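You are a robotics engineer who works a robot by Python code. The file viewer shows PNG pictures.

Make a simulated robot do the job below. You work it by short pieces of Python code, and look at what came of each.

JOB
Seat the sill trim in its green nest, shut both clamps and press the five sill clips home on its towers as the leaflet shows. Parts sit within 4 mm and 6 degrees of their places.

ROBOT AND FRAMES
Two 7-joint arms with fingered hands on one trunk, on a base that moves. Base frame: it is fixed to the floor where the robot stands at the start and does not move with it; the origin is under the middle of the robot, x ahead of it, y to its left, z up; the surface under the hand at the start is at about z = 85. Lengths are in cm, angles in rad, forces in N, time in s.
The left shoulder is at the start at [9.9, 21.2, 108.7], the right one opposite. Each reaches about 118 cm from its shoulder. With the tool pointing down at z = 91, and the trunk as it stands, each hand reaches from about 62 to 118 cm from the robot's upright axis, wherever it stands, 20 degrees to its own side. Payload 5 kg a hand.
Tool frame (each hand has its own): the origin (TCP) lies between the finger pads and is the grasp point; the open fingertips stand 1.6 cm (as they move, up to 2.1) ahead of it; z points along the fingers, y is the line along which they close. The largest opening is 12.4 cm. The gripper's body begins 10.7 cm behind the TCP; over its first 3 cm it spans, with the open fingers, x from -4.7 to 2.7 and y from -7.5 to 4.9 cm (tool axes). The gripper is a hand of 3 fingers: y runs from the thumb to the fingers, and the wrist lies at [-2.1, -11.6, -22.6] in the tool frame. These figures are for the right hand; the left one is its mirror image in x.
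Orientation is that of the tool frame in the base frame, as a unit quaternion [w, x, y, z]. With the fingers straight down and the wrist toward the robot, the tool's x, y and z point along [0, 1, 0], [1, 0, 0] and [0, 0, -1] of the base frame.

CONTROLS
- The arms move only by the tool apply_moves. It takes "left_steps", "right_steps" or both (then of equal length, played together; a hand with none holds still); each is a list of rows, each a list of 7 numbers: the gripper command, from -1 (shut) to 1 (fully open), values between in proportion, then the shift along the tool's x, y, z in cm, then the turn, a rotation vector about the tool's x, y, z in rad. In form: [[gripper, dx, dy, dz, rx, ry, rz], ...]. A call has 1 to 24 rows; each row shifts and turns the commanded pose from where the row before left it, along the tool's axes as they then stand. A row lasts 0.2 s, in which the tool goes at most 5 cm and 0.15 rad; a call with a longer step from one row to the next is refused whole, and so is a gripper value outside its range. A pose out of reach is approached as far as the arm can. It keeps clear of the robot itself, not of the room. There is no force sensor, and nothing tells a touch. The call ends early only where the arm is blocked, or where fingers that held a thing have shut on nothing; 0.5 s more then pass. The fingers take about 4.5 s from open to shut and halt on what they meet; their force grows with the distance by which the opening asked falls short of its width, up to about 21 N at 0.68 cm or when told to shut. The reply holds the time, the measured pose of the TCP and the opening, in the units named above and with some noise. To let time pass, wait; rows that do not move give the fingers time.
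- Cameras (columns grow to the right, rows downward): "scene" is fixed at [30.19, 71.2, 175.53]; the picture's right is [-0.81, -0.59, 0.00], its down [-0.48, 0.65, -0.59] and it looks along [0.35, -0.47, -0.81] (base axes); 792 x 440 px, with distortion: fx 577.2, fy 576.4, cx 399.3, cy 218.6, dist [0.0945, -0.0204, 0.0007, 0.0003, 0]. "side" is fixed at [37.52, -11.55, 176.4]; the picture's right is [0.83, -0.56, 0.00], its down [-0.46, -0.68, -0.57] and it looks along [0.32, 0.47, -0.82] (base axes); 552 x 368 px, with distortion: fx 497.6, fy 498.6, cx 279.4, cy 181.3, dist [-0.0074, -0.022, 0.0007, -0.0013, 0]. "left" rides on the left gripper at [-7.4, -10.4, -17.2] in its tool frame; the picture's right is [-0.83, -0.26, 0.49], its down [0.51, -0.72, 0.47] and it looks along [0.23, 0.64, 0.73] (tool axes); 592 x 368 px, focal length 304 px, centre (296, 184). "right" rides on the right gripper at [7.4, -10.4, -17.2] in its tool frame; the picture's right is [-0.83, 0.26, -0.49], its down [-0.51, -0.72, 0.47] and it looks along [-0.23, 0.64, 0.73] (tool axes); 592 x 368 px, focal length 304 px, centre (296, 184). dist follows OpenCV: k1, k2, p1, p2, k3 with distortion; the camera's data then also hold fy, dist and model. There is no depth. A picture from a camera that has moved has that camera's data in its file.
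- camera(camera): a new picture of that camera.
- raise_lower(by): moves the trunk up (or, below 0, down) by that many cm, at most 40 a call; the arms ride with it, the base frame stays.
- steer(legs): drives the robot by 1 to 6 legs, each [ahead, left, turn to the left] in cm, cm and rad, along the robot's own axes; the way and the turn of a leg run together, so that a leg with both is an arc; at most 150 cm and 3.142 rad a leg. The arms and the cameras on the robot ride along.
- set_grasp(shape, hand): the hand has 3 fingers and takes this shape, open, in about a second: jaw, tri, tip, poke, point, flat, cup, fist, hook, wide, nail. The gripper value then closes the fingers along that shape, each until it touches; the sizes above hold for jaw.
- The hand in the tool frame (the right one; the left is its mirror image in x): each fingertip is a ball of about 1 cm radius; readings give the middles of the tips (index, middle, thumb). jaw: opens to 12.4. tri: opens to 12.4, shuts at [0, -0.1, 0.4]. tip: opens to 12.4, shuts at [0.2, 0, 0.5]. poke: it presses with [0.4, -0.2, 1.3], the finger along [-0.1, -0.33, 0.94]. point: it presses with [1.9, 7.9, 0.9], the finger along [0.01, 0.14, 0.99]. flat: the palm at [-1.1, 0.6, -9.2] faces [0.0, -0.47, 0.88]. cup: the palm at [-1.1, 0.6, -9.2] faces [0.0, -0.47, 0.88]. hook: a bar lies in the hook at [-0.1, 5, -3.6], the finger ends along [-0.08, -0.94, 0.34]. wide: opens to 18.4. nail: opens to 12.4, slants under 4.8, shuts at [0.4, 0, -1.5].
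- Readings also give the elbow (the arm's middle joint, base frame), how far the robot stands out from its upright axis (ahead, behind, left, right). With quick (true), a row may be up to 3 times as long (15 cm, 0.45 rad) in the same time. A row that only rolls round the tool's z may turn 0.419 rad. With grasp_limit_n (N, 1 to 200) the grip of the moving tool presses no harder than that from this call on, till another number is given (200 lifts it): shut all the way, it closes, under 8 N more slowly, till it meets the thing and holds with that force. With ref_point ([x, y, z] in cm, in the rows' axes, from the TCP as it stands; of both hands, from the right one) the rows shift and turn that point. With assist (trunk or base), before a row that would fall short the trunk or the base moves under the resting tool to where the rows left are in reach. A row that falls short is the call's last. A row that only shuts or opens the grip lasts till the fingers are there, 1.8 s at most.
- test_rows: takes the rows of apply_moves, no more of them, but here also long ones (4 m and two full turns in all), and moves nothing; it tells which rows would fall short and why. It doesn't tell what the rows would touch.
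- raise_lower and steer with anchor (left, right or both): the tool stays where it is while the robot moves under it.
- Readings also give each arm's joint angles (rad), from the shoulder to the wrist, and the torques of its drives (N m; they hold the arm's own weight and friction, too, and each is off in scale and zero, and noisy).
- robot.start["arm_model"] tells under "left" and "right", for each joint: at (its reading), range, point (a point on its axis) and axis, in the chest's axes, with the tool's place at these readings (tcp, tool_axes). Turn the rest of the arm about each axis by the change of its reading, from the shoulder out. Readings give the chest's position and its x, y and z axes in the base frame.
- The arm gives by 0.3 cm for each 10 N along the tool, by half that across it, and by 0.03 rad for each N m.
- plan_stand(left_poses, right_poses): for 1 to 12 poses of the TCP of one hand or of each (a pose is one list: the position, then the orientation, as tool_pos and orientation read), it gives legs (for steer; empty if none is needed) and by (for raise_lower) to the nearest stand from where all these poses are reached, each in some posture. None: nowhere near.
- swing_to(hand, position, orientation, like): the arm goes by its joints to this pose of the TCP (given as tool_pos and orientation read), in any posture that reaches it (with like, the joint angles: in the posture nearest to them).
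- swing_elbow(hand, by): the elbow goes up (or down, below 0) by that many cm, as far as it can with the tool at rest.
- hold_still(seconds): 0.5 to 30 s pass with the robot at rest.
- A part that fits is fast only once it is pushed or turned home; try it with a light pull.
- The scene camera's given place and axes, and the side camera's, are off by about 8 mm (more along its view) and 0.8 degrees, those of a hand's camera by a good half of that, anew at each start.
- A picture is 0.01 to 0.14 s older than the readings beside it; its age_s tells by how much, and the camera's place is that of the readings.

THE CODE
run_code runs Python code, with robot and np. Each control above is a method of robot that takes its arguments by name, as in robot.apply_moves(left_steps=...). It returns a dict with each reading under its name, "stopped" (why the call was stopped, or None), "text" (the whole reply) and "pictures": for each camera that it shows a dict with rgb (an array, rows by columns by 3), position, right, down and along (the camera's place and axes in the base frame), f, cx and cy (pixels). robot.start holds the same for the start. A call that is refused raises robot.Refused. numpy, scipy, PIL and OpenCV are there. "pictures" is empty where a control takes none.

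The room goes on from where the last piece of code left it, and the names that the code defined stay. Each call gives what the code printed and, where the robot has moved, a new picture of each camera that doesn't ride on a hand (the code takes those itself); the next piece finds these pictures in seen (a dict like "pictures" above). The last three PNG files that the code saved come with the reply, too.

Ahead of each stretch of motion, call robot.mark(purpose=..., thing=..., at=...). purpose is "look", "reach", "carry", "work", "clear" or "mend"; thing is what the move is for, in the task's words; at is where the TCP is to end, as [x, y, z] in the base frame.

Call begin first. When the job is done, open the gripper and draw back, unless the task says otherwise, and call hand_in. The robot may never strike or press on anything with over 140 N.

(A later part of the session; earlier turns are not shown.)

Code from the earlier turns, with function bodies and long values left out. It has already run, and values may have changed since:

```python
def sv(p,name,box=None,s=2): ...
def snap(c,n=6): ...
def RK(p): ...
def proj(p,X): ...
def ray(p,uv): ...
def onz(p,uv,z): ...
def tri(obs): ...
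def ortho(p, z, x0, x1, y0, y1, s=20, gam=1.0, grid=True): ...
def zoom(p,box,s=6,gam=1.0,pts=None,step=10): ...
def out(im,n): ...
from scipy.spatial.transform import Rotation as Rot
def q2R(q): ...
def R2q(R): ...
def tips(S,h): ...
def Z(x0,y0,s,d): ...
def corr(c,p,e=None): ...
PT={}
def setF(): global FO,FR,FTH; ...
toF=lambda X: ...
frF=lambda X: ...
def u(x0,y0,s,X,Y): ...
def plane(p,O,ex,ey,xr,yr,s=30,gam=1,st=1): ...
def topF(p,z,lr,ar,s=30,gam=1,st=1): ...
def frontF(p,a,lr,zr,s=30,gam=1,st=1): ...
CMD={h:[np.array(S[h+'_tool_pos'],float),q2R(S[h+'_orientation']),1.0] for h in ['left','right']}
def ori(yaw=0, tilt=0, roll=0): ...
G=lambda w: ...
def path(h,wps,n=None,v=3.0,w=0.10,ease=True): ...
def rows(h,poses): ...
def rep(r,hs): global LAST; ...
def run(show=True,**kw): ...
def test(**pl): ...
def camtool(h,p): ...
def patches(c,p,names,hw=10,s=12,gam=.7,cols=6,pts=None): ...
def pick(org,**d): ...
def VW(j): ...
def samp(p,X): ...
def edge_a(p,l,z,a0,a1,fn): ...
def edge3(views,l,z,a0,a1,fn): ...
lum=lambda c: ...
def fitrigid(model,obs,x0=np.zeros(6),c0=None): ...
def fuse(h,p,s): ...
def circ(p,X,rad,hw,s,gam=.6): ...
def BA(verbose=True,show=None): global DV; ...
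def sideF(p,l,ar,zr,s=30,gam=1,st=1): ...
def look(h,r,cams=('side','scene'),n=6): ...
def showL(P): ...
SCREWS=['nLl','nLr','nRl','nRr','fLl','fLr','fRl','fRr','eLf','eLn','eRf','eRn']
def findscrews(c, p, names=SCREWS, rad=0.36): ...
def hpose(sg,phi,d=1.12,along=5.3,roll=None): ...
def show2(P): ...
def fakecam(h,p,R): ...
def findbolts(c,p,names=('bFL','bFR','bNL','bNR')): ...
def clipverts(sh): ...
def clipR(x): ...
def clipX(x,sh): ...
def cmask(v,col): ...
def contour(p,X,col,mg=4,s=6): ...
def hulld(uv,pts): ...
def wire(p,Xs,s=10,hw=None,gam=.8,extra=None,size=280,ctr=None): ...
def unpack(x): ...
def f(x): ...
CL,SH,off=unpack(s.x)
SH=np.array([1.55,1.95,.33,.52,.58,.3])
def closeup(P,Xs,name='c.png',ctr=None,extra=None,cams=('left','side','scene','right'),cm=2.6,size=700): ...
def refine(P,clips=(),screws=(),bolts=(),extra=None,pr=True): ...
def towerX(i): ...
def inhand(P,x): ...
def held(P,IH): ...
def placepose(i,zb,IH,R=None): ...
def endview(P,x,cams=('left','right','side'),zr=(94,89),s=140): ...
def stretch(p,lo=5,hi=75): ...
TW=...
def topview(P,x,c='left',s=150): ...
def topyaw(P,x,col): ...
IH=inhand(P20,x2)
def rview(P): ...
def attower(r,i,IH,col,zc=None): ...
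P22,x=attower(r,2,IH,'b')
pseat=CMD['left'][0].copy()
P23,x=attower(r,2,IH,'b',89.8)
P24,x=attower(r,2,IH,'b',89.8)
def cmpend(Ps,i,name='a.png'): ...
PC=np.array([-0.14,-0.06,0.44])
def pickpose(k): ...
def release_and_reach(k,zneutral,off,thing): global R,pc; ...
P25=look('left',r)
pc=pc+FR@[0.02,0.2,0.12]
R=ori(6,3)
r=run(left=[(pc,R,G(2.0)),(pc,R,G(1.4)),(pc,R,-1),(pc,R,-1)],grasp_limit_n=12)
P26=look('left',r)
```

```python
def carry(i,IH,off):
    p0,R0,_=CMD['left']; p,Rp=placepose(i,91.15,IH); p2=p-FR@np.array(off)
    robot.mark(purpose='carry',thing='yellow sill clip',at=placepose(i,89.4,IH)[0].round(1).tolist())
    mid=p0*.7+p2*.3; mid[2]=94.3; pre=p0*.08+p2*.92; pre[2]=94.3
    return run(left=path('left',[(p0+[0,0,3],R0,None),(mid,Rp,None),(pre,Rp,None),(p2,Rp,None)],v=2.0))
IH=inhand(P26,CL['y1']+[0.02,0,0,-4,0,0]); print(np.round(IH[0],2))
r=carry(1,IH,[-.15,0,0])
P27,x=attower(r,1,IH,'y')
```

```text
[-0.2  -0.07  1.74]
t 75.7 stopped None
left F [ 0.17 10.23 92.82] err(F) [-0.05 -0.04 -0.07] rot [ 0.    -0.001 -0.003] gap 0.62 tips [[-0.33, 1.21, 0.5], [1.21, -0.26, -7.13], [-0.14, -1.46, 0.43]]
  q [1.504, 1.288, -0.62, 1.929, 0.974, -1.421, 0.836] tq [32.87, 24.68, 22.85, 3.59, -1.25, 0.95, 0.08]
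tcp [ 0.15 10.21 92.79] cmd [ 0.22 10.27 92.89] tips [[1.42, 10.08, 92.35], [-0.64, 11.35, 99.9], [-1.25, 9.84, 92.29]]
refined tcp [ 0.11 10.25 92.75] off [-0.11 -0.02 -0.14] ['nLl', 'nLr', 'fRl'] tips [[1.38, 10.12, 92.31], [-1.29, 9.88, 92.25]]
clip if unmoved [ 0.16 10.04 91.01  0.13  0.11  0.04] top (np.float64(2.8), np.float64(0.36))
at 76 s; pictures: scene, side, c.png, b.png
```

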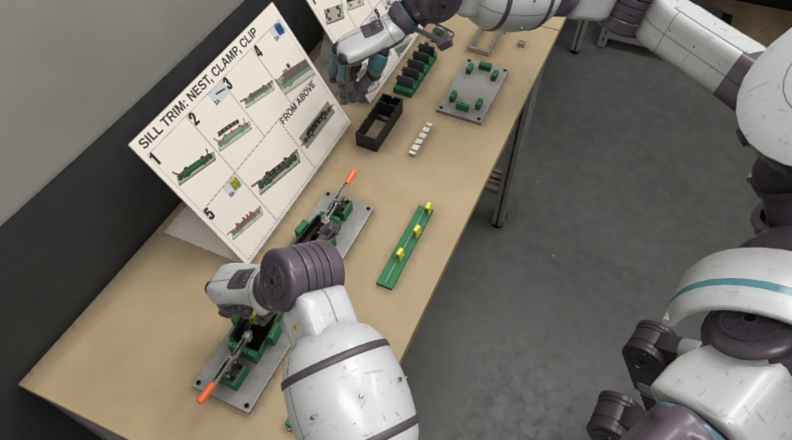

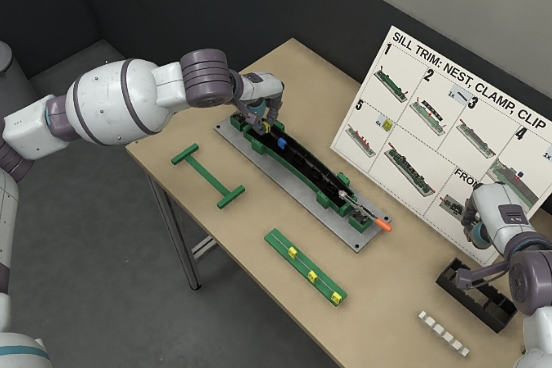

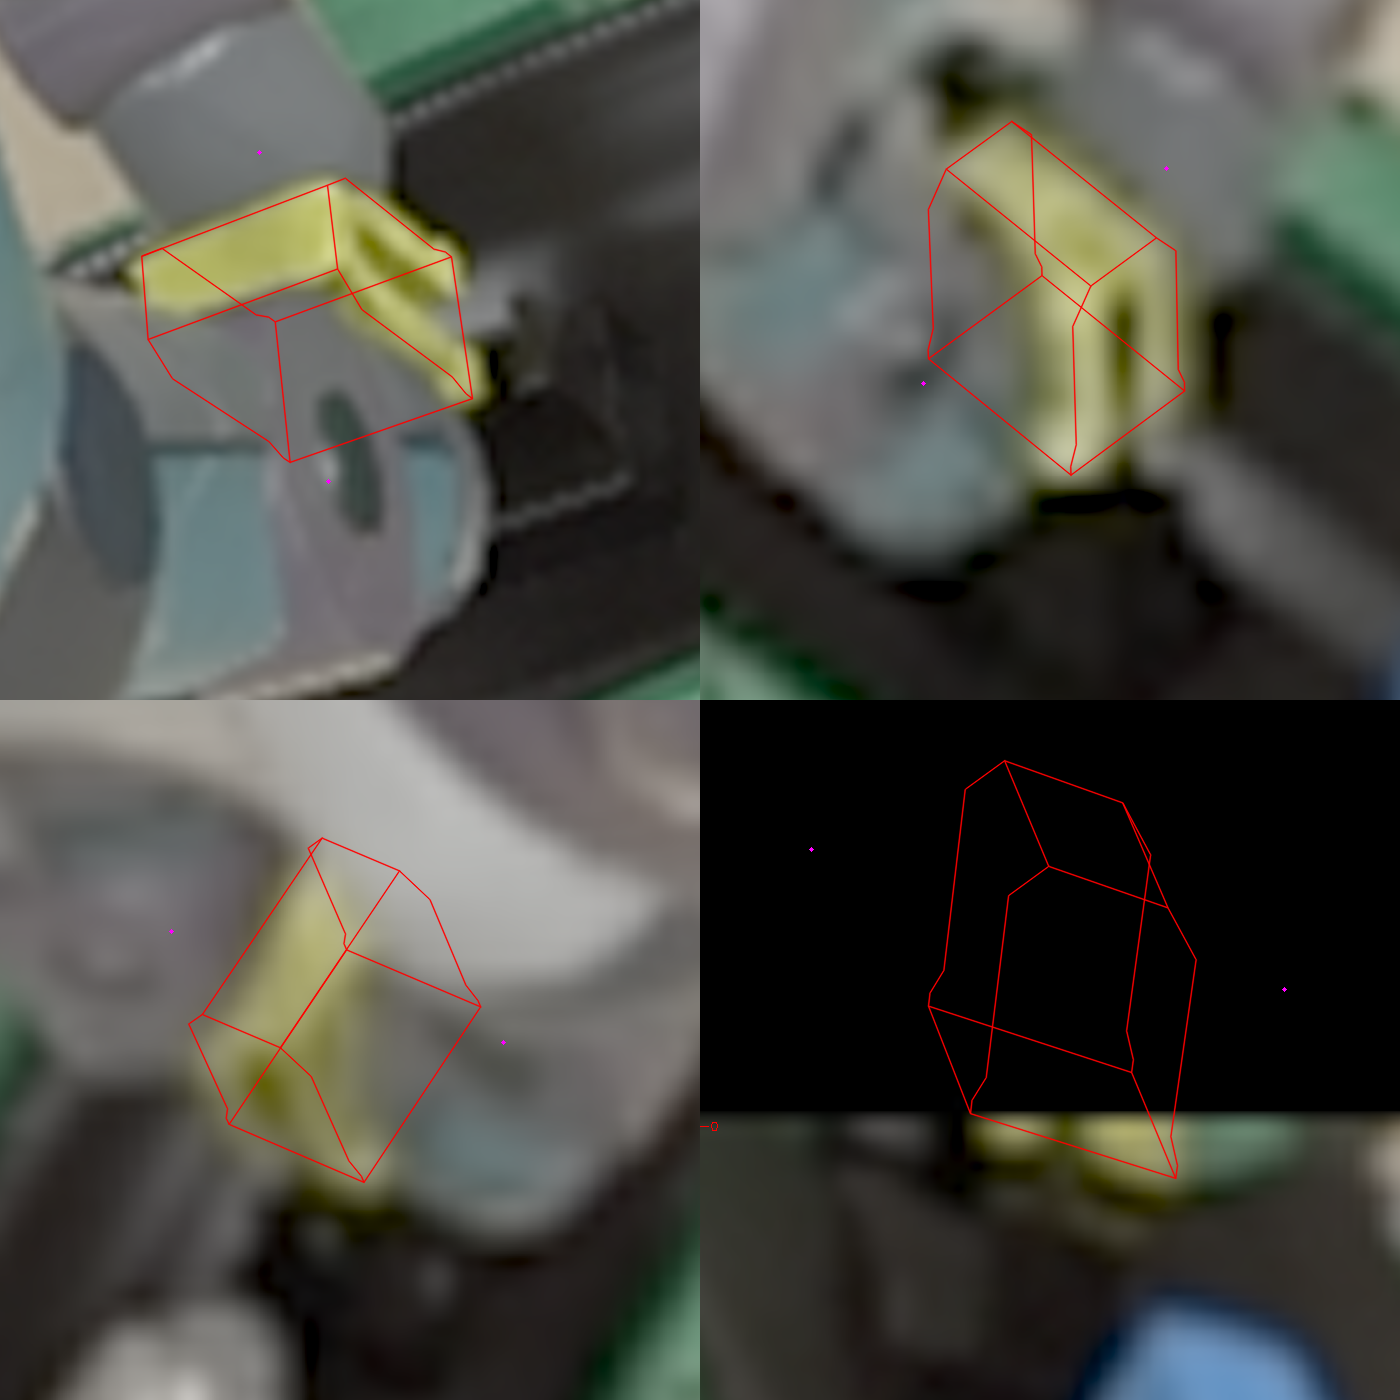

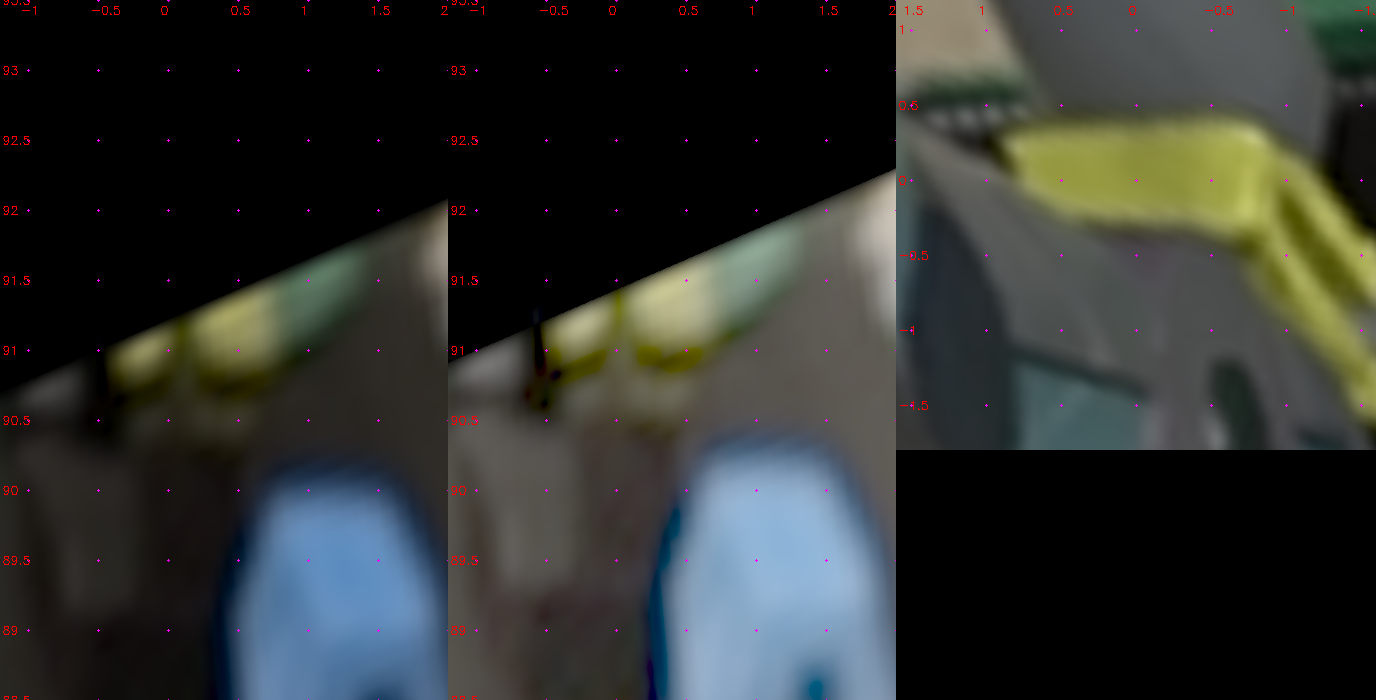

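```python
def pushdown(i,IH,d=(0,0),dyaw=0):
    global ZS
    p0,R0,_=CMD['left']; ZS=89.38-(R0@IH[0])[2]
    R1=Rot.from_euler('z',dyaw,degrees=True).as_matrix()@R0; p1=p0+FR@[d[0],d[1],-.1]
    robot.mark(purpose='work',thing='yellow sill clip',at=np.r_[p1[:2],ZS].round(1).tolist())
    zs=np.linspace(p1[2],ZS+.2,8)
    return run(left=[(np.r_[p1[:2],z],R1,-1) for z in zs])
def toz(z,n=3): return run(left=path('left',[(np.r_[CMD['left'][0][:2],z],None,None)],n=n,ease=False))
r=pushdown(1,IH,(-.02,.02),-1)
P28,x=attower(r,1,IH,'y',89.8)
```

```text
t 77.5 stopped None
left F [ 0.04 10.26 91.33] err(F) [-0.15 -0.02  0.01] rot [ 0.001  0.001 -0.   ] gap 0.62 tips [[-0.33, 1.21, 0.5], [1.21, -0.26, -7.13], [-0.14, -1.46, 0.43]]
  q [1.473, 1.299, -0.621, 1.929, 0.972, -1.381, 0.829] tq [32.33, 25.55, 22.85, 1.95, -1.2, 0.87, -0.11]
tcp [ 0.06 10.26 91.35] cmd [ 0.2  10.29 91.32] tips [[1.33, 10.11, 90.91], [-0.71, 11.41, 98.45], [-1.34, 9.92, 90.85]]
refined tcp [ 0.11 10.31 91.32] off [-0.09  0.02 -0.  ] ['nLl', 'nLr', 'fRl'] tips [[1.38, 10.15, 90.88], [-1.3, 9.97, 90.82]]
clip if unmoved [ 0.16 10.1  89.57 -0.94  0.05  0.07] top (np.float64(3.1), np.float64(0.35))
at 78 s; pictures: scene, side, c.png, b.png
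```

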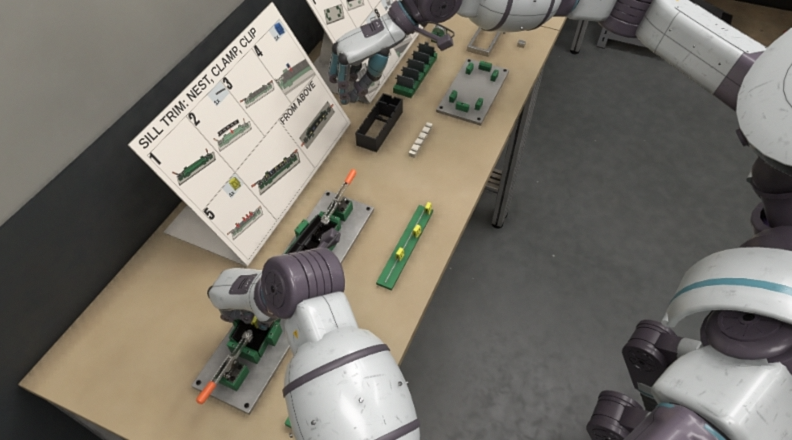

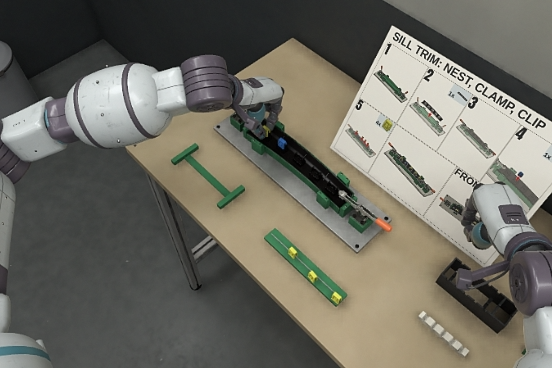

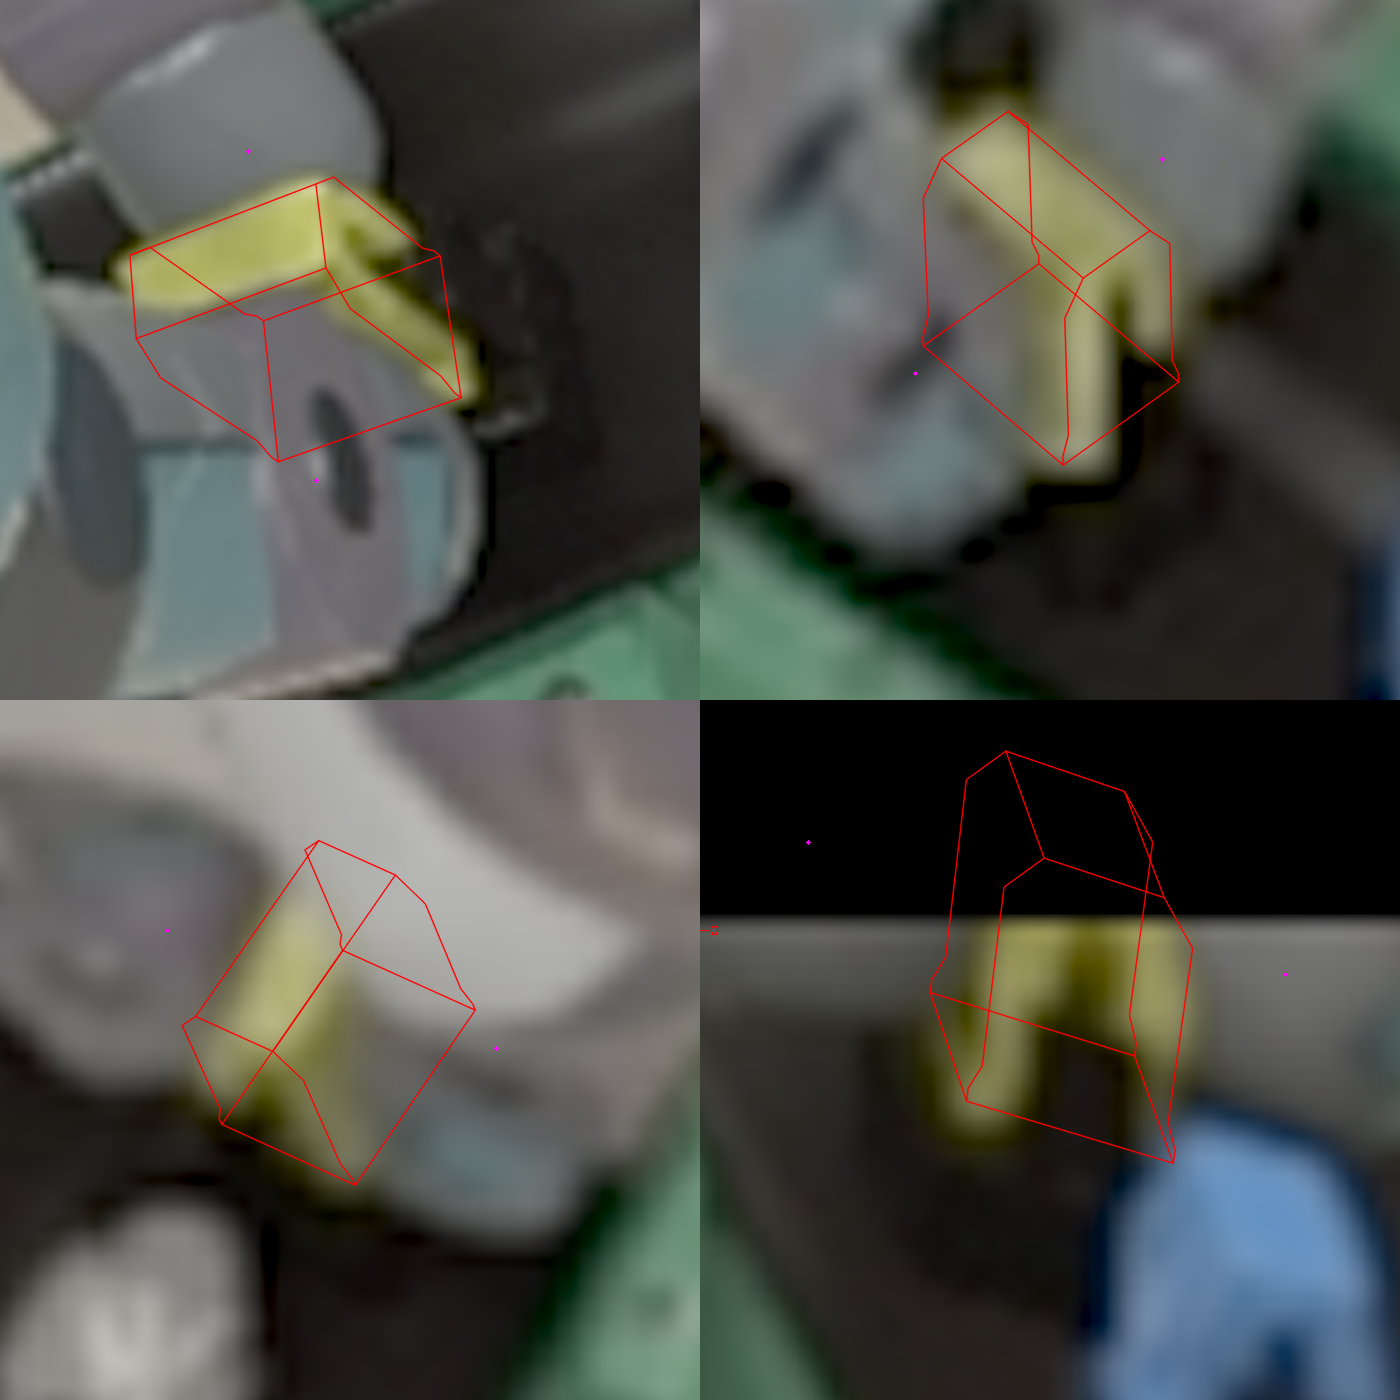

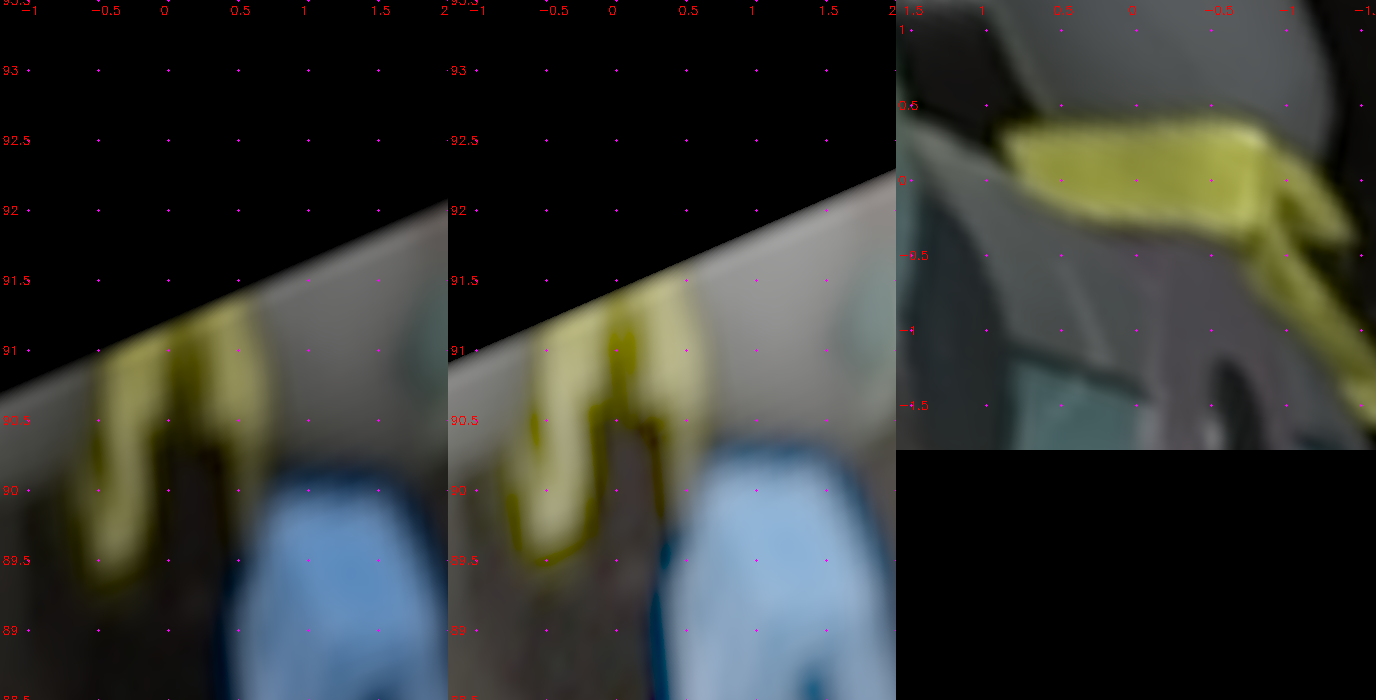

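```python
def home(i,IH,dz=0):
    r=toz(ZS+dz-.45); Pa,x=attower(r,i,IH,'y',89.8)
    r=toz(ZS+dz+.42); Pb,x=attower(r,i,IH,'y',89.8); cmpend([Pa,Pb],i); return Pa,Pb
P29,P30=home(1,IH,0.03)
```

```text
t 78.3 stopped None
left F [ 0.18 10.21 91.23] err(F) [-0.01 -0.08  0.53] rot [-0.004 -0.    -0.003] gap 0.63 tips [[-0.33, 1.21, 0.5], [1.21, -0.26, -7.13], [-0.14, -1.46, 0.43]]
  q [1.468, 1.3, -0.621, 1.932, 0.967, -1.374, 0.833] tq [26.4, 24.29, 16.37, 3.3, -0.04, 0.6, 0.01]
tcp [ 0.17 10.2  91.12] cmd [ 0.2  10.29 90.7 ] tips [[1.44, 10.04, 90.69], [-0.64, 11.35, 98.22], [-1.23, 9.86, 90.62]]
refined tcp [ 0.1  10.24 91.13] off [-0.1  -0.05  0.43] ['nLl', 'nLr', 'fRl'] tips [[1.37, 10.08, 90.69], [-1.3, 9.89, 90.62]]
clip if unmoved [ 0.15 10.03 89.39 -0.89 -0.19  0.09] top (np.float64(2.9), np.float64(0.39))
t 79.3 stopped None
left F [-0.01 10.32 91.28] err(F) [-0.21  0.03 -0.29] rot [ 0.001  0.001 -0.002] gap 0.64 tips [[-0.33, 1.21, 0.5], [1.21, -0.26, -7.13], [-0.14, -1.46, 0.43]]
  q [1.471, 1.297, -0.62, 1.932, 0.97, -1.384, 0.831] tq [37.35, 26.88, 25.42, 3.26, -1.58, 1.22, -0.07]
tcp [ 0.01 10.34 91.25] cmd [ 0.2  10.29 91.57] tips [[1.27, 10.18, 90.81], [-0.76, 11.48, 98.36], [-1.4, 10.0, 90.75]]
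refined tcp [ 0.08 10.25 91.21] off [-0.12 -0.04 -0.36] ['nLl', 'nLr', 'fRl'] tips [[1.35, 10.09, 90.77], [-1.32, 9.91, 90.71]]
clip if unmoved [ 0.13 10.04 89.47 -0.96  0.09  0.01] top (np.float64(2.8), np.float64(0.33))
at 79 s; pictures: scene, side, c.png, b.png, a.png
```

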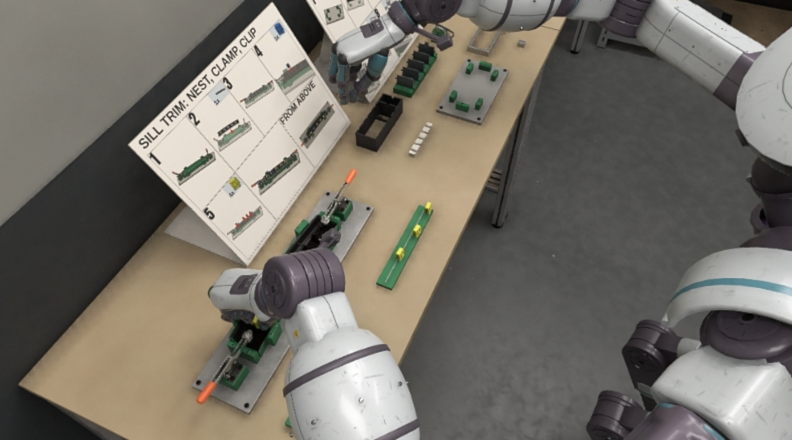

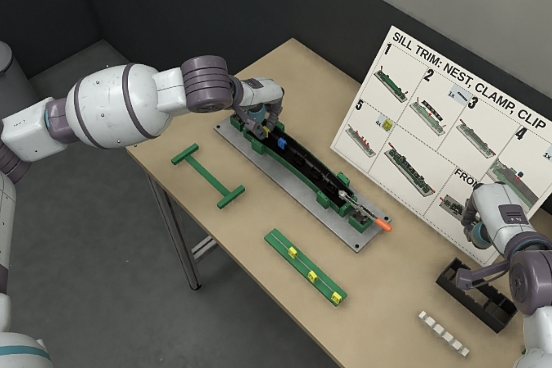

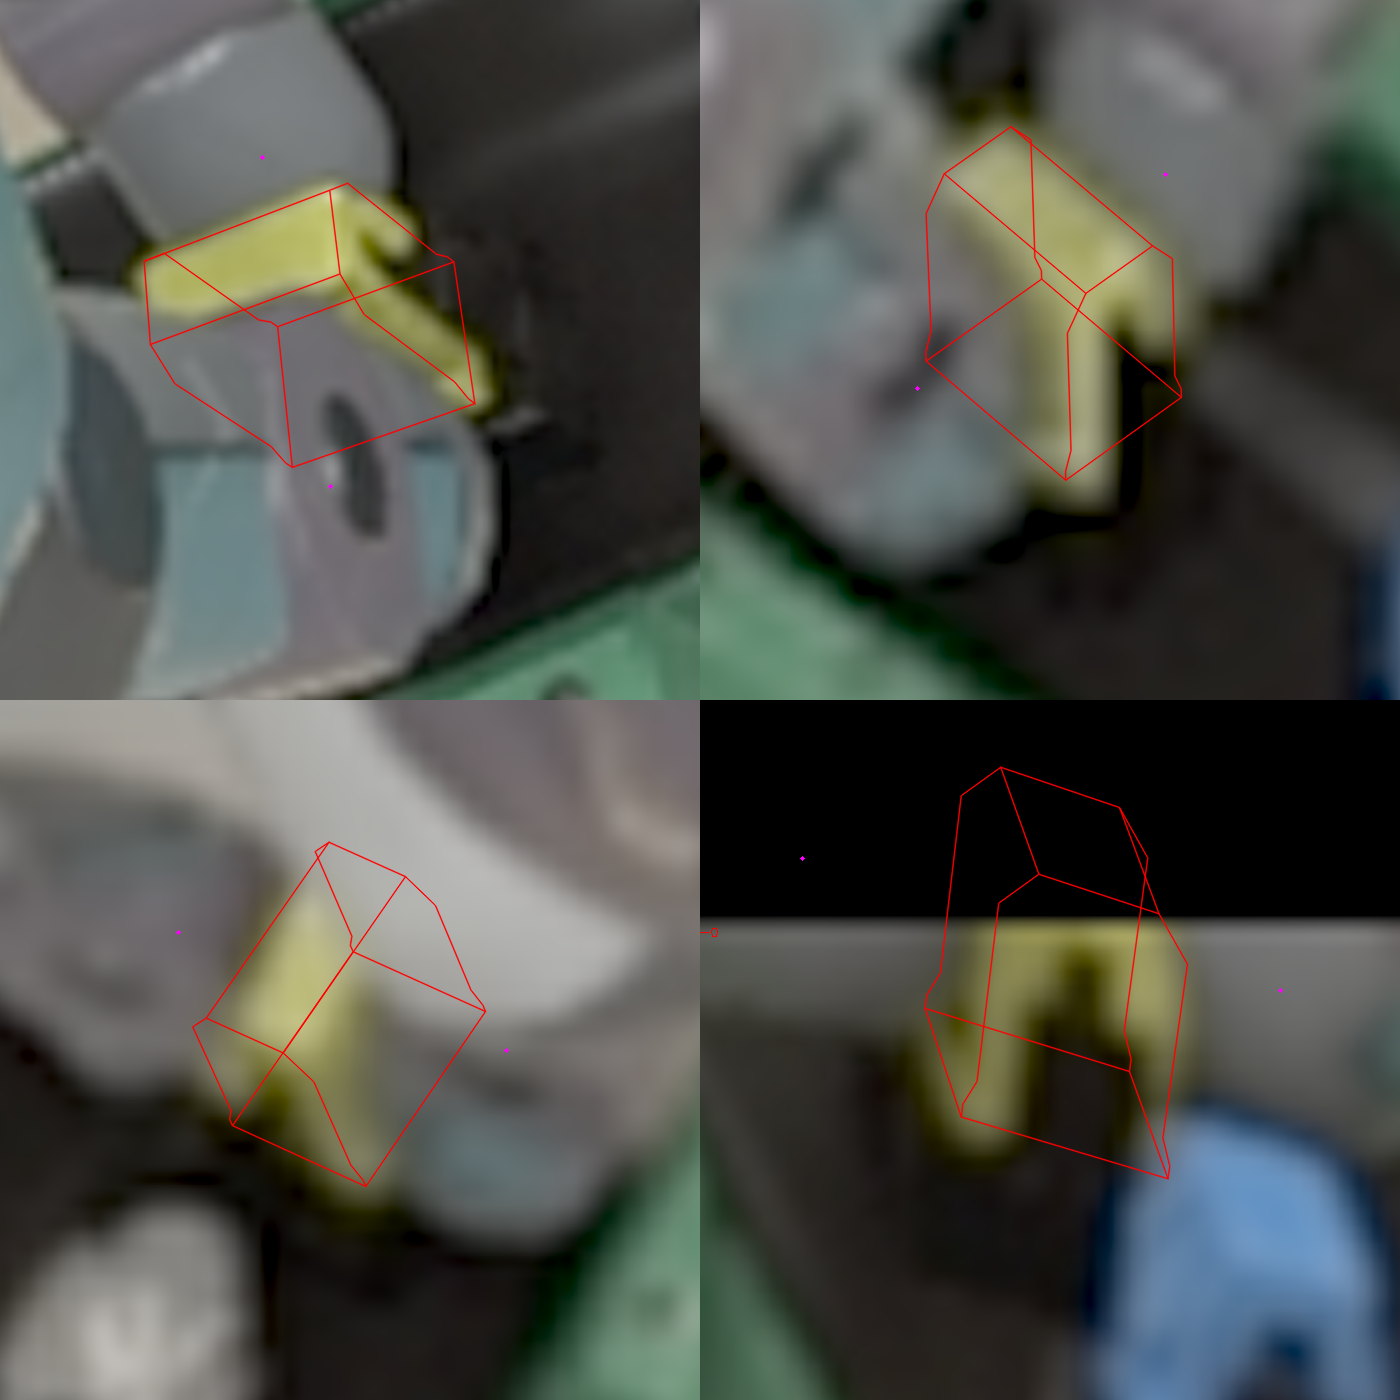

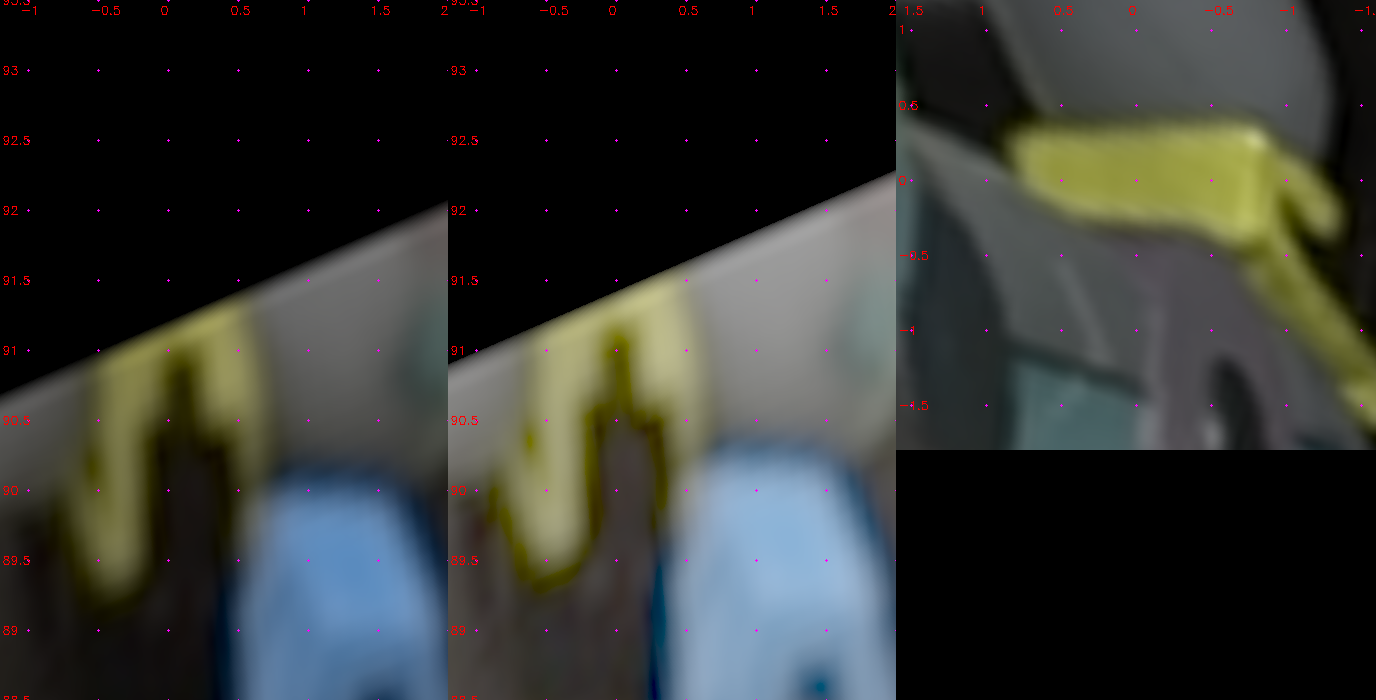

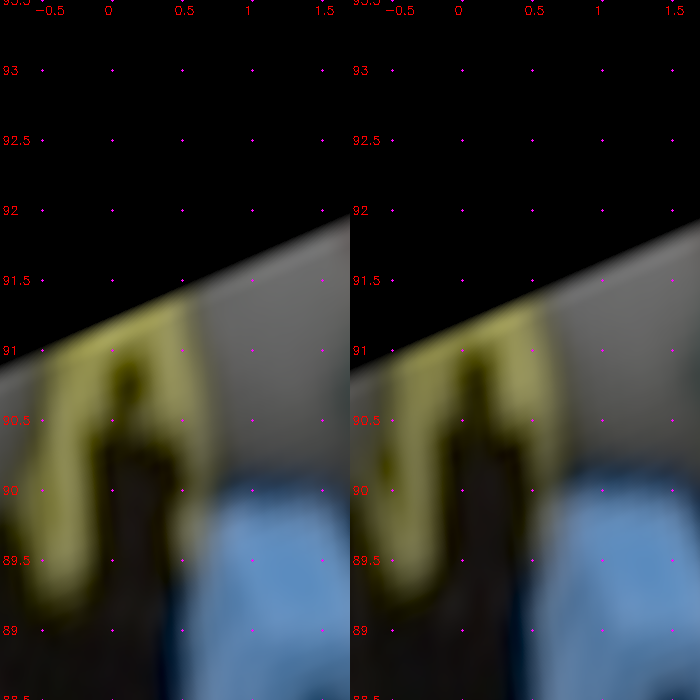

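```python
for k in ['y2','y3','y4']: print(k,topyaw(P25,CL[k],'y'),topyaw(P26,CL[k],'y'))
def pickpose(k):
    R=ori(CL[k][3]+7,3); return frF([CL[k][0]-.02,CL[k][1]-.03,87.0])-R@PC,R
r=release_and_reach('y2',91.17,[-.40,-.08,-.05],'yellow sill clip')
P31=look('left',r); refine(P31,['y3','y4'],bolts=['bNR','bFR']); closeup(P31,[clipX(CL['y2'],SH)]); print(topyaw(P31,CL['y2'],'y'))
out(np.hstack([topview(P31,CL[k]) for k in ['y2','y3','y4']]),'b.png')
```

```text
y2 (np.float64(-3.2), np.float64(0.31)) (np.float64(-3.6), np.float64(0.31))
y3 (np.float64(-8.1), np.float64(0.37)) (np.float64(-8.1), np.float64(0.38))
y4 (np.float64(2.9), np.float64(0.35)) (np.float64(2.3), np.float64(0.35))
t 81.0 stopped None
open 1.84 [[-0.21, 1.89, 0.5], [1.21, -0.39, -6.01], [-0.11, -2.13, 0.39]]
t 86.3 stopped None
left F [-15.09 -13.57  87.38] err(F) [-0.35  0.16 -0.11] rot [ 0.006 -0.002  0.001] gap 1.84 tips [[-0.21, 1.89, 0.5], [1.3, -0.41, -5.73], [-0.11, -2.13, 0.39]]
  q [1.531, 1.011, -0.785, 2.381, 0.757, -1.789, 1.253] tq [35.66, 15.17, 16.86, 4.47, -1.81, 0.63, 0.08]
want [-15.14 -13.81  87.44]
tcp [-15.   -13.58  87.41] cmd [-14.74 -13.73  87.49] tips [[-13.08, -13.66, 87.0], [-15.78, -12.32, 93.11], [-17.1, -13.84, 86.92]]
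refined tcp [-15.13 -13.58  87.48] off [-0.39  0.14 -0.01] ['bNR', 'bFR'] tips [[-13.21, -13.66, 87.07], [-17.22, -13.84, 86.99]]
(np.float64(-5.8), np.float64(0.38))
at 86 s; pictures: scene, side, c.png, b.png
```

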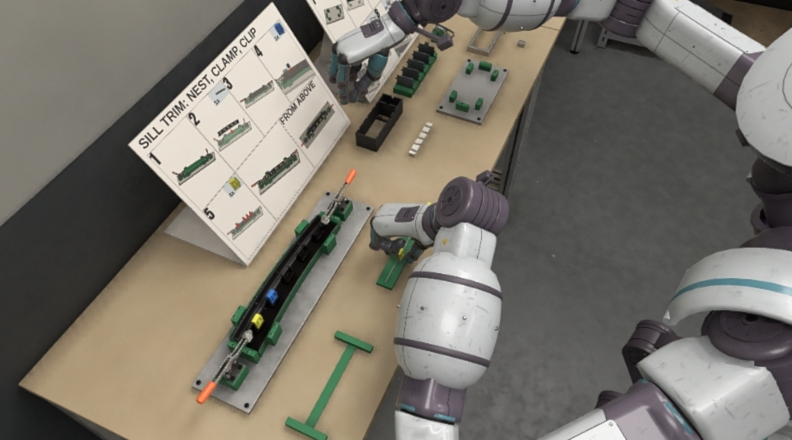

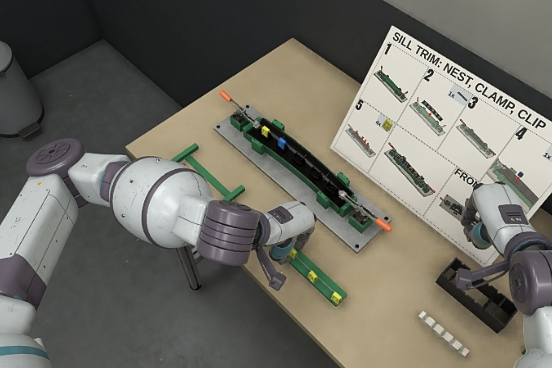

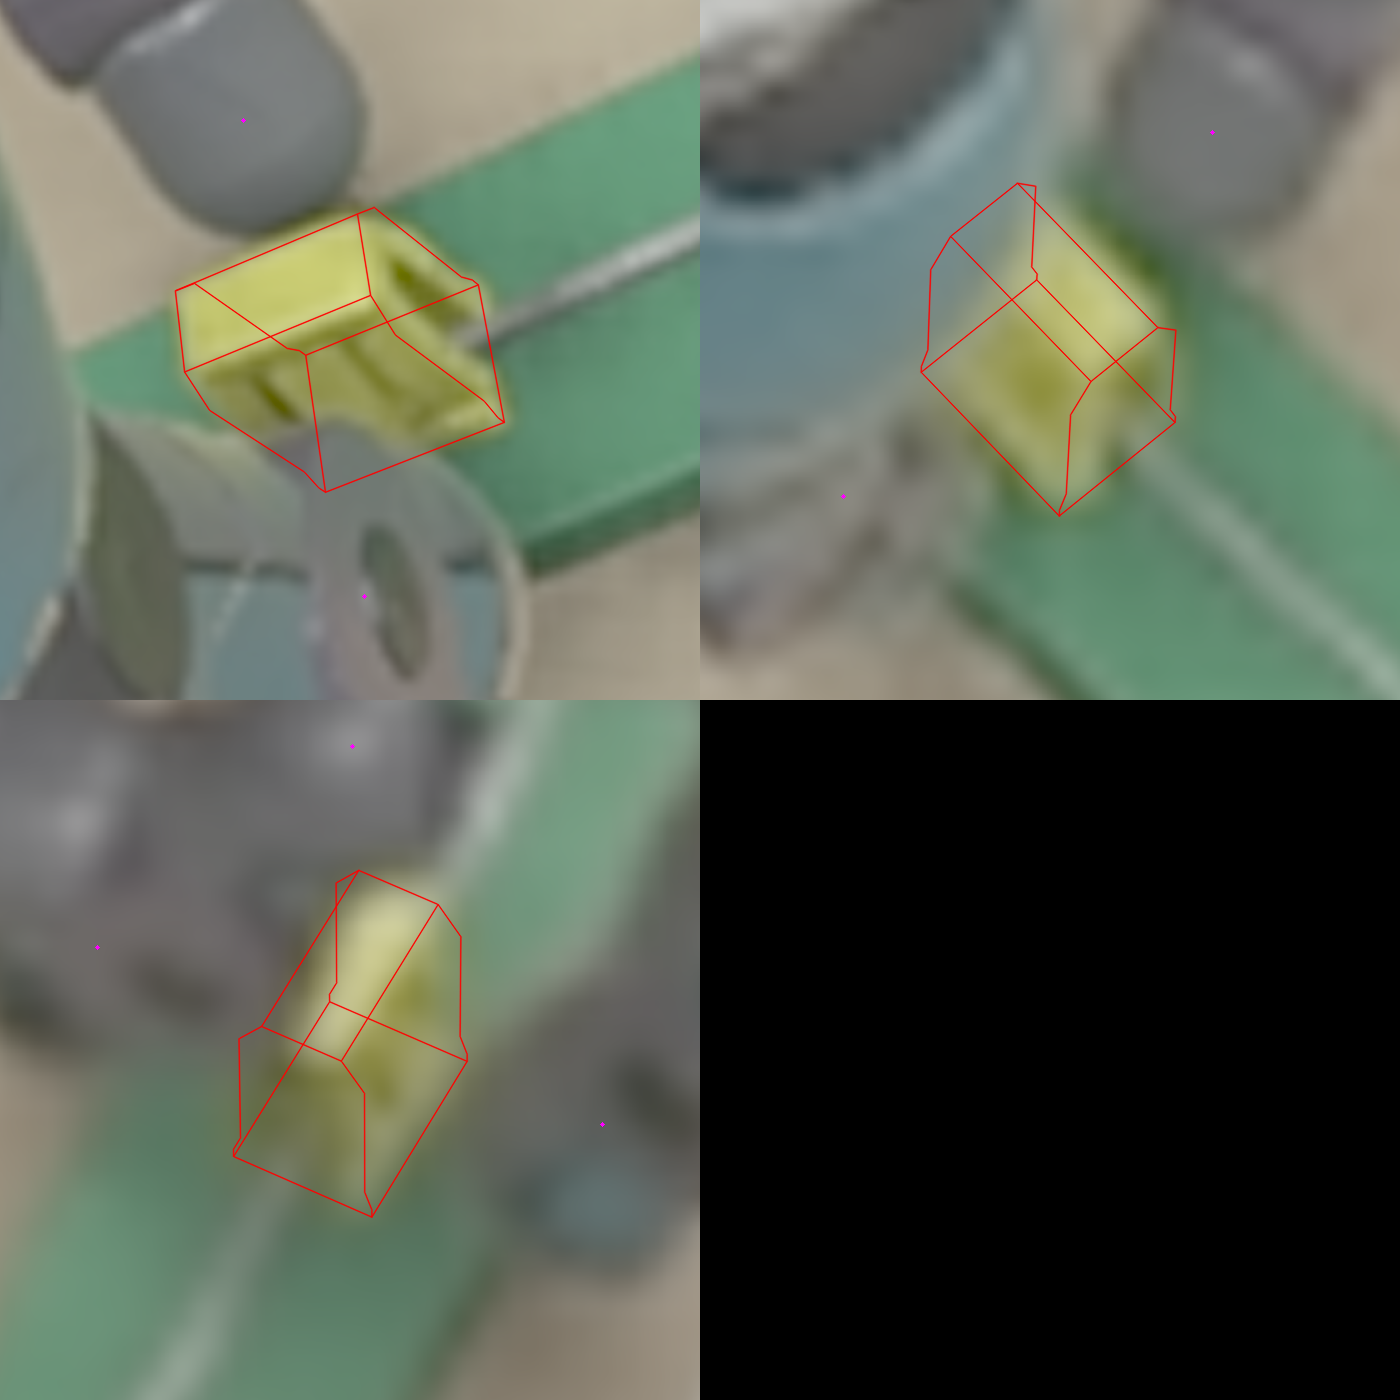

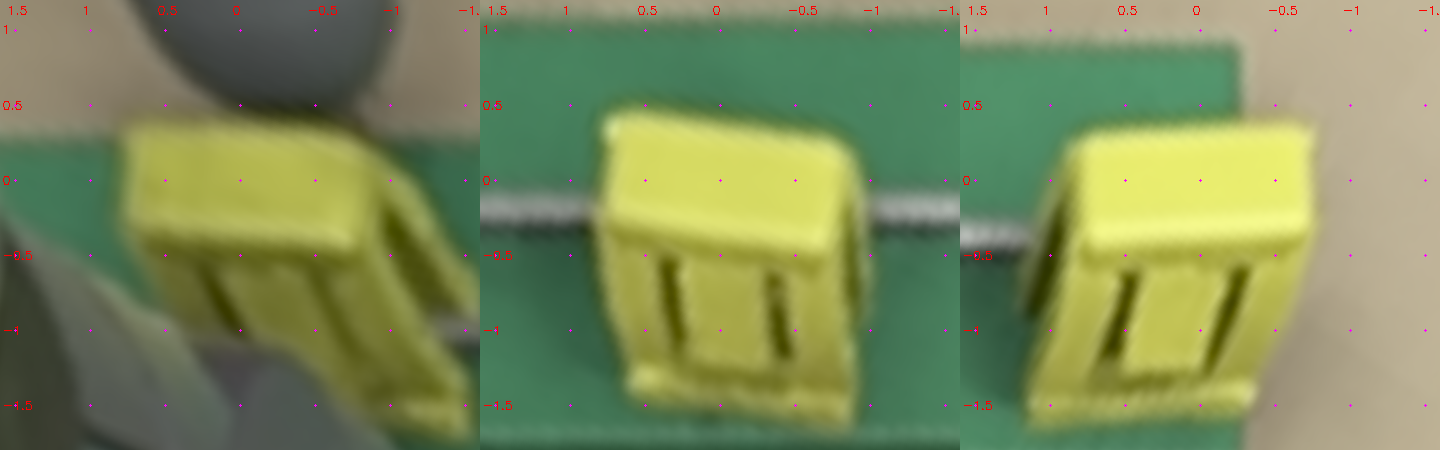

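```python
def pinch(k,d,others):
    global pc
    pc=pc+FR@np.array(d,float)
    r=run(left=[(pc,R,G(2.0)),(pc,R,G(1.4)),(pc,R,-1),(pc,R,-1)],grasp_limit_n=12)
    P=look('left',r); refine(P,others,bolts=['bNR','bFR'] if k!='y4' else []); closeup(P,[clipX(CL[k],SH)]); print(topyaw(P,CL[k],'y'))
    out(topview(P,CL[k]),'b.png'); return P
P32=pinch('y2',[-.02,-.2,-.03],['y3','y4'])
```

```text
t 87.9 stopped None
left F [-15.02 -13.83  87.5 ] err(F) [-0.26  0.1   0.04] rot [ 0.006 -0.002  0.001] gap 1.15 tips [[-0.29, 1.21, 0.48], [1.31, -0.37, -6.88], [0.0, -1.41, 0.37]]
  q [1.532, 1.005, -0.787, 2.381, 0.756, -1.792, 1.255] tq [34.81, 14.06, 17.83, 3.71, -1.66, 0.62, 0.17]
tcp [-14.98 -13.86  87.45] cmd [-14.76 -13.93  87.46] tips [[-13.73, -14.06, 87.03], [-15.77, -12.58, 94.3], [-16.36, -13.95, 87.01]]
refined tcp [-15.14 -13.82  87.46] off [-0.38  0.11 -0.  ] ['bNR', 'bFR'] tips [[-13.89, -14.03, 87.04], [-16.53, -13.92, 87.02]]
(np.float64(-7.1), np.float64(0.42))
at 88 s; pictures: scene, side, c.png, b.png
```

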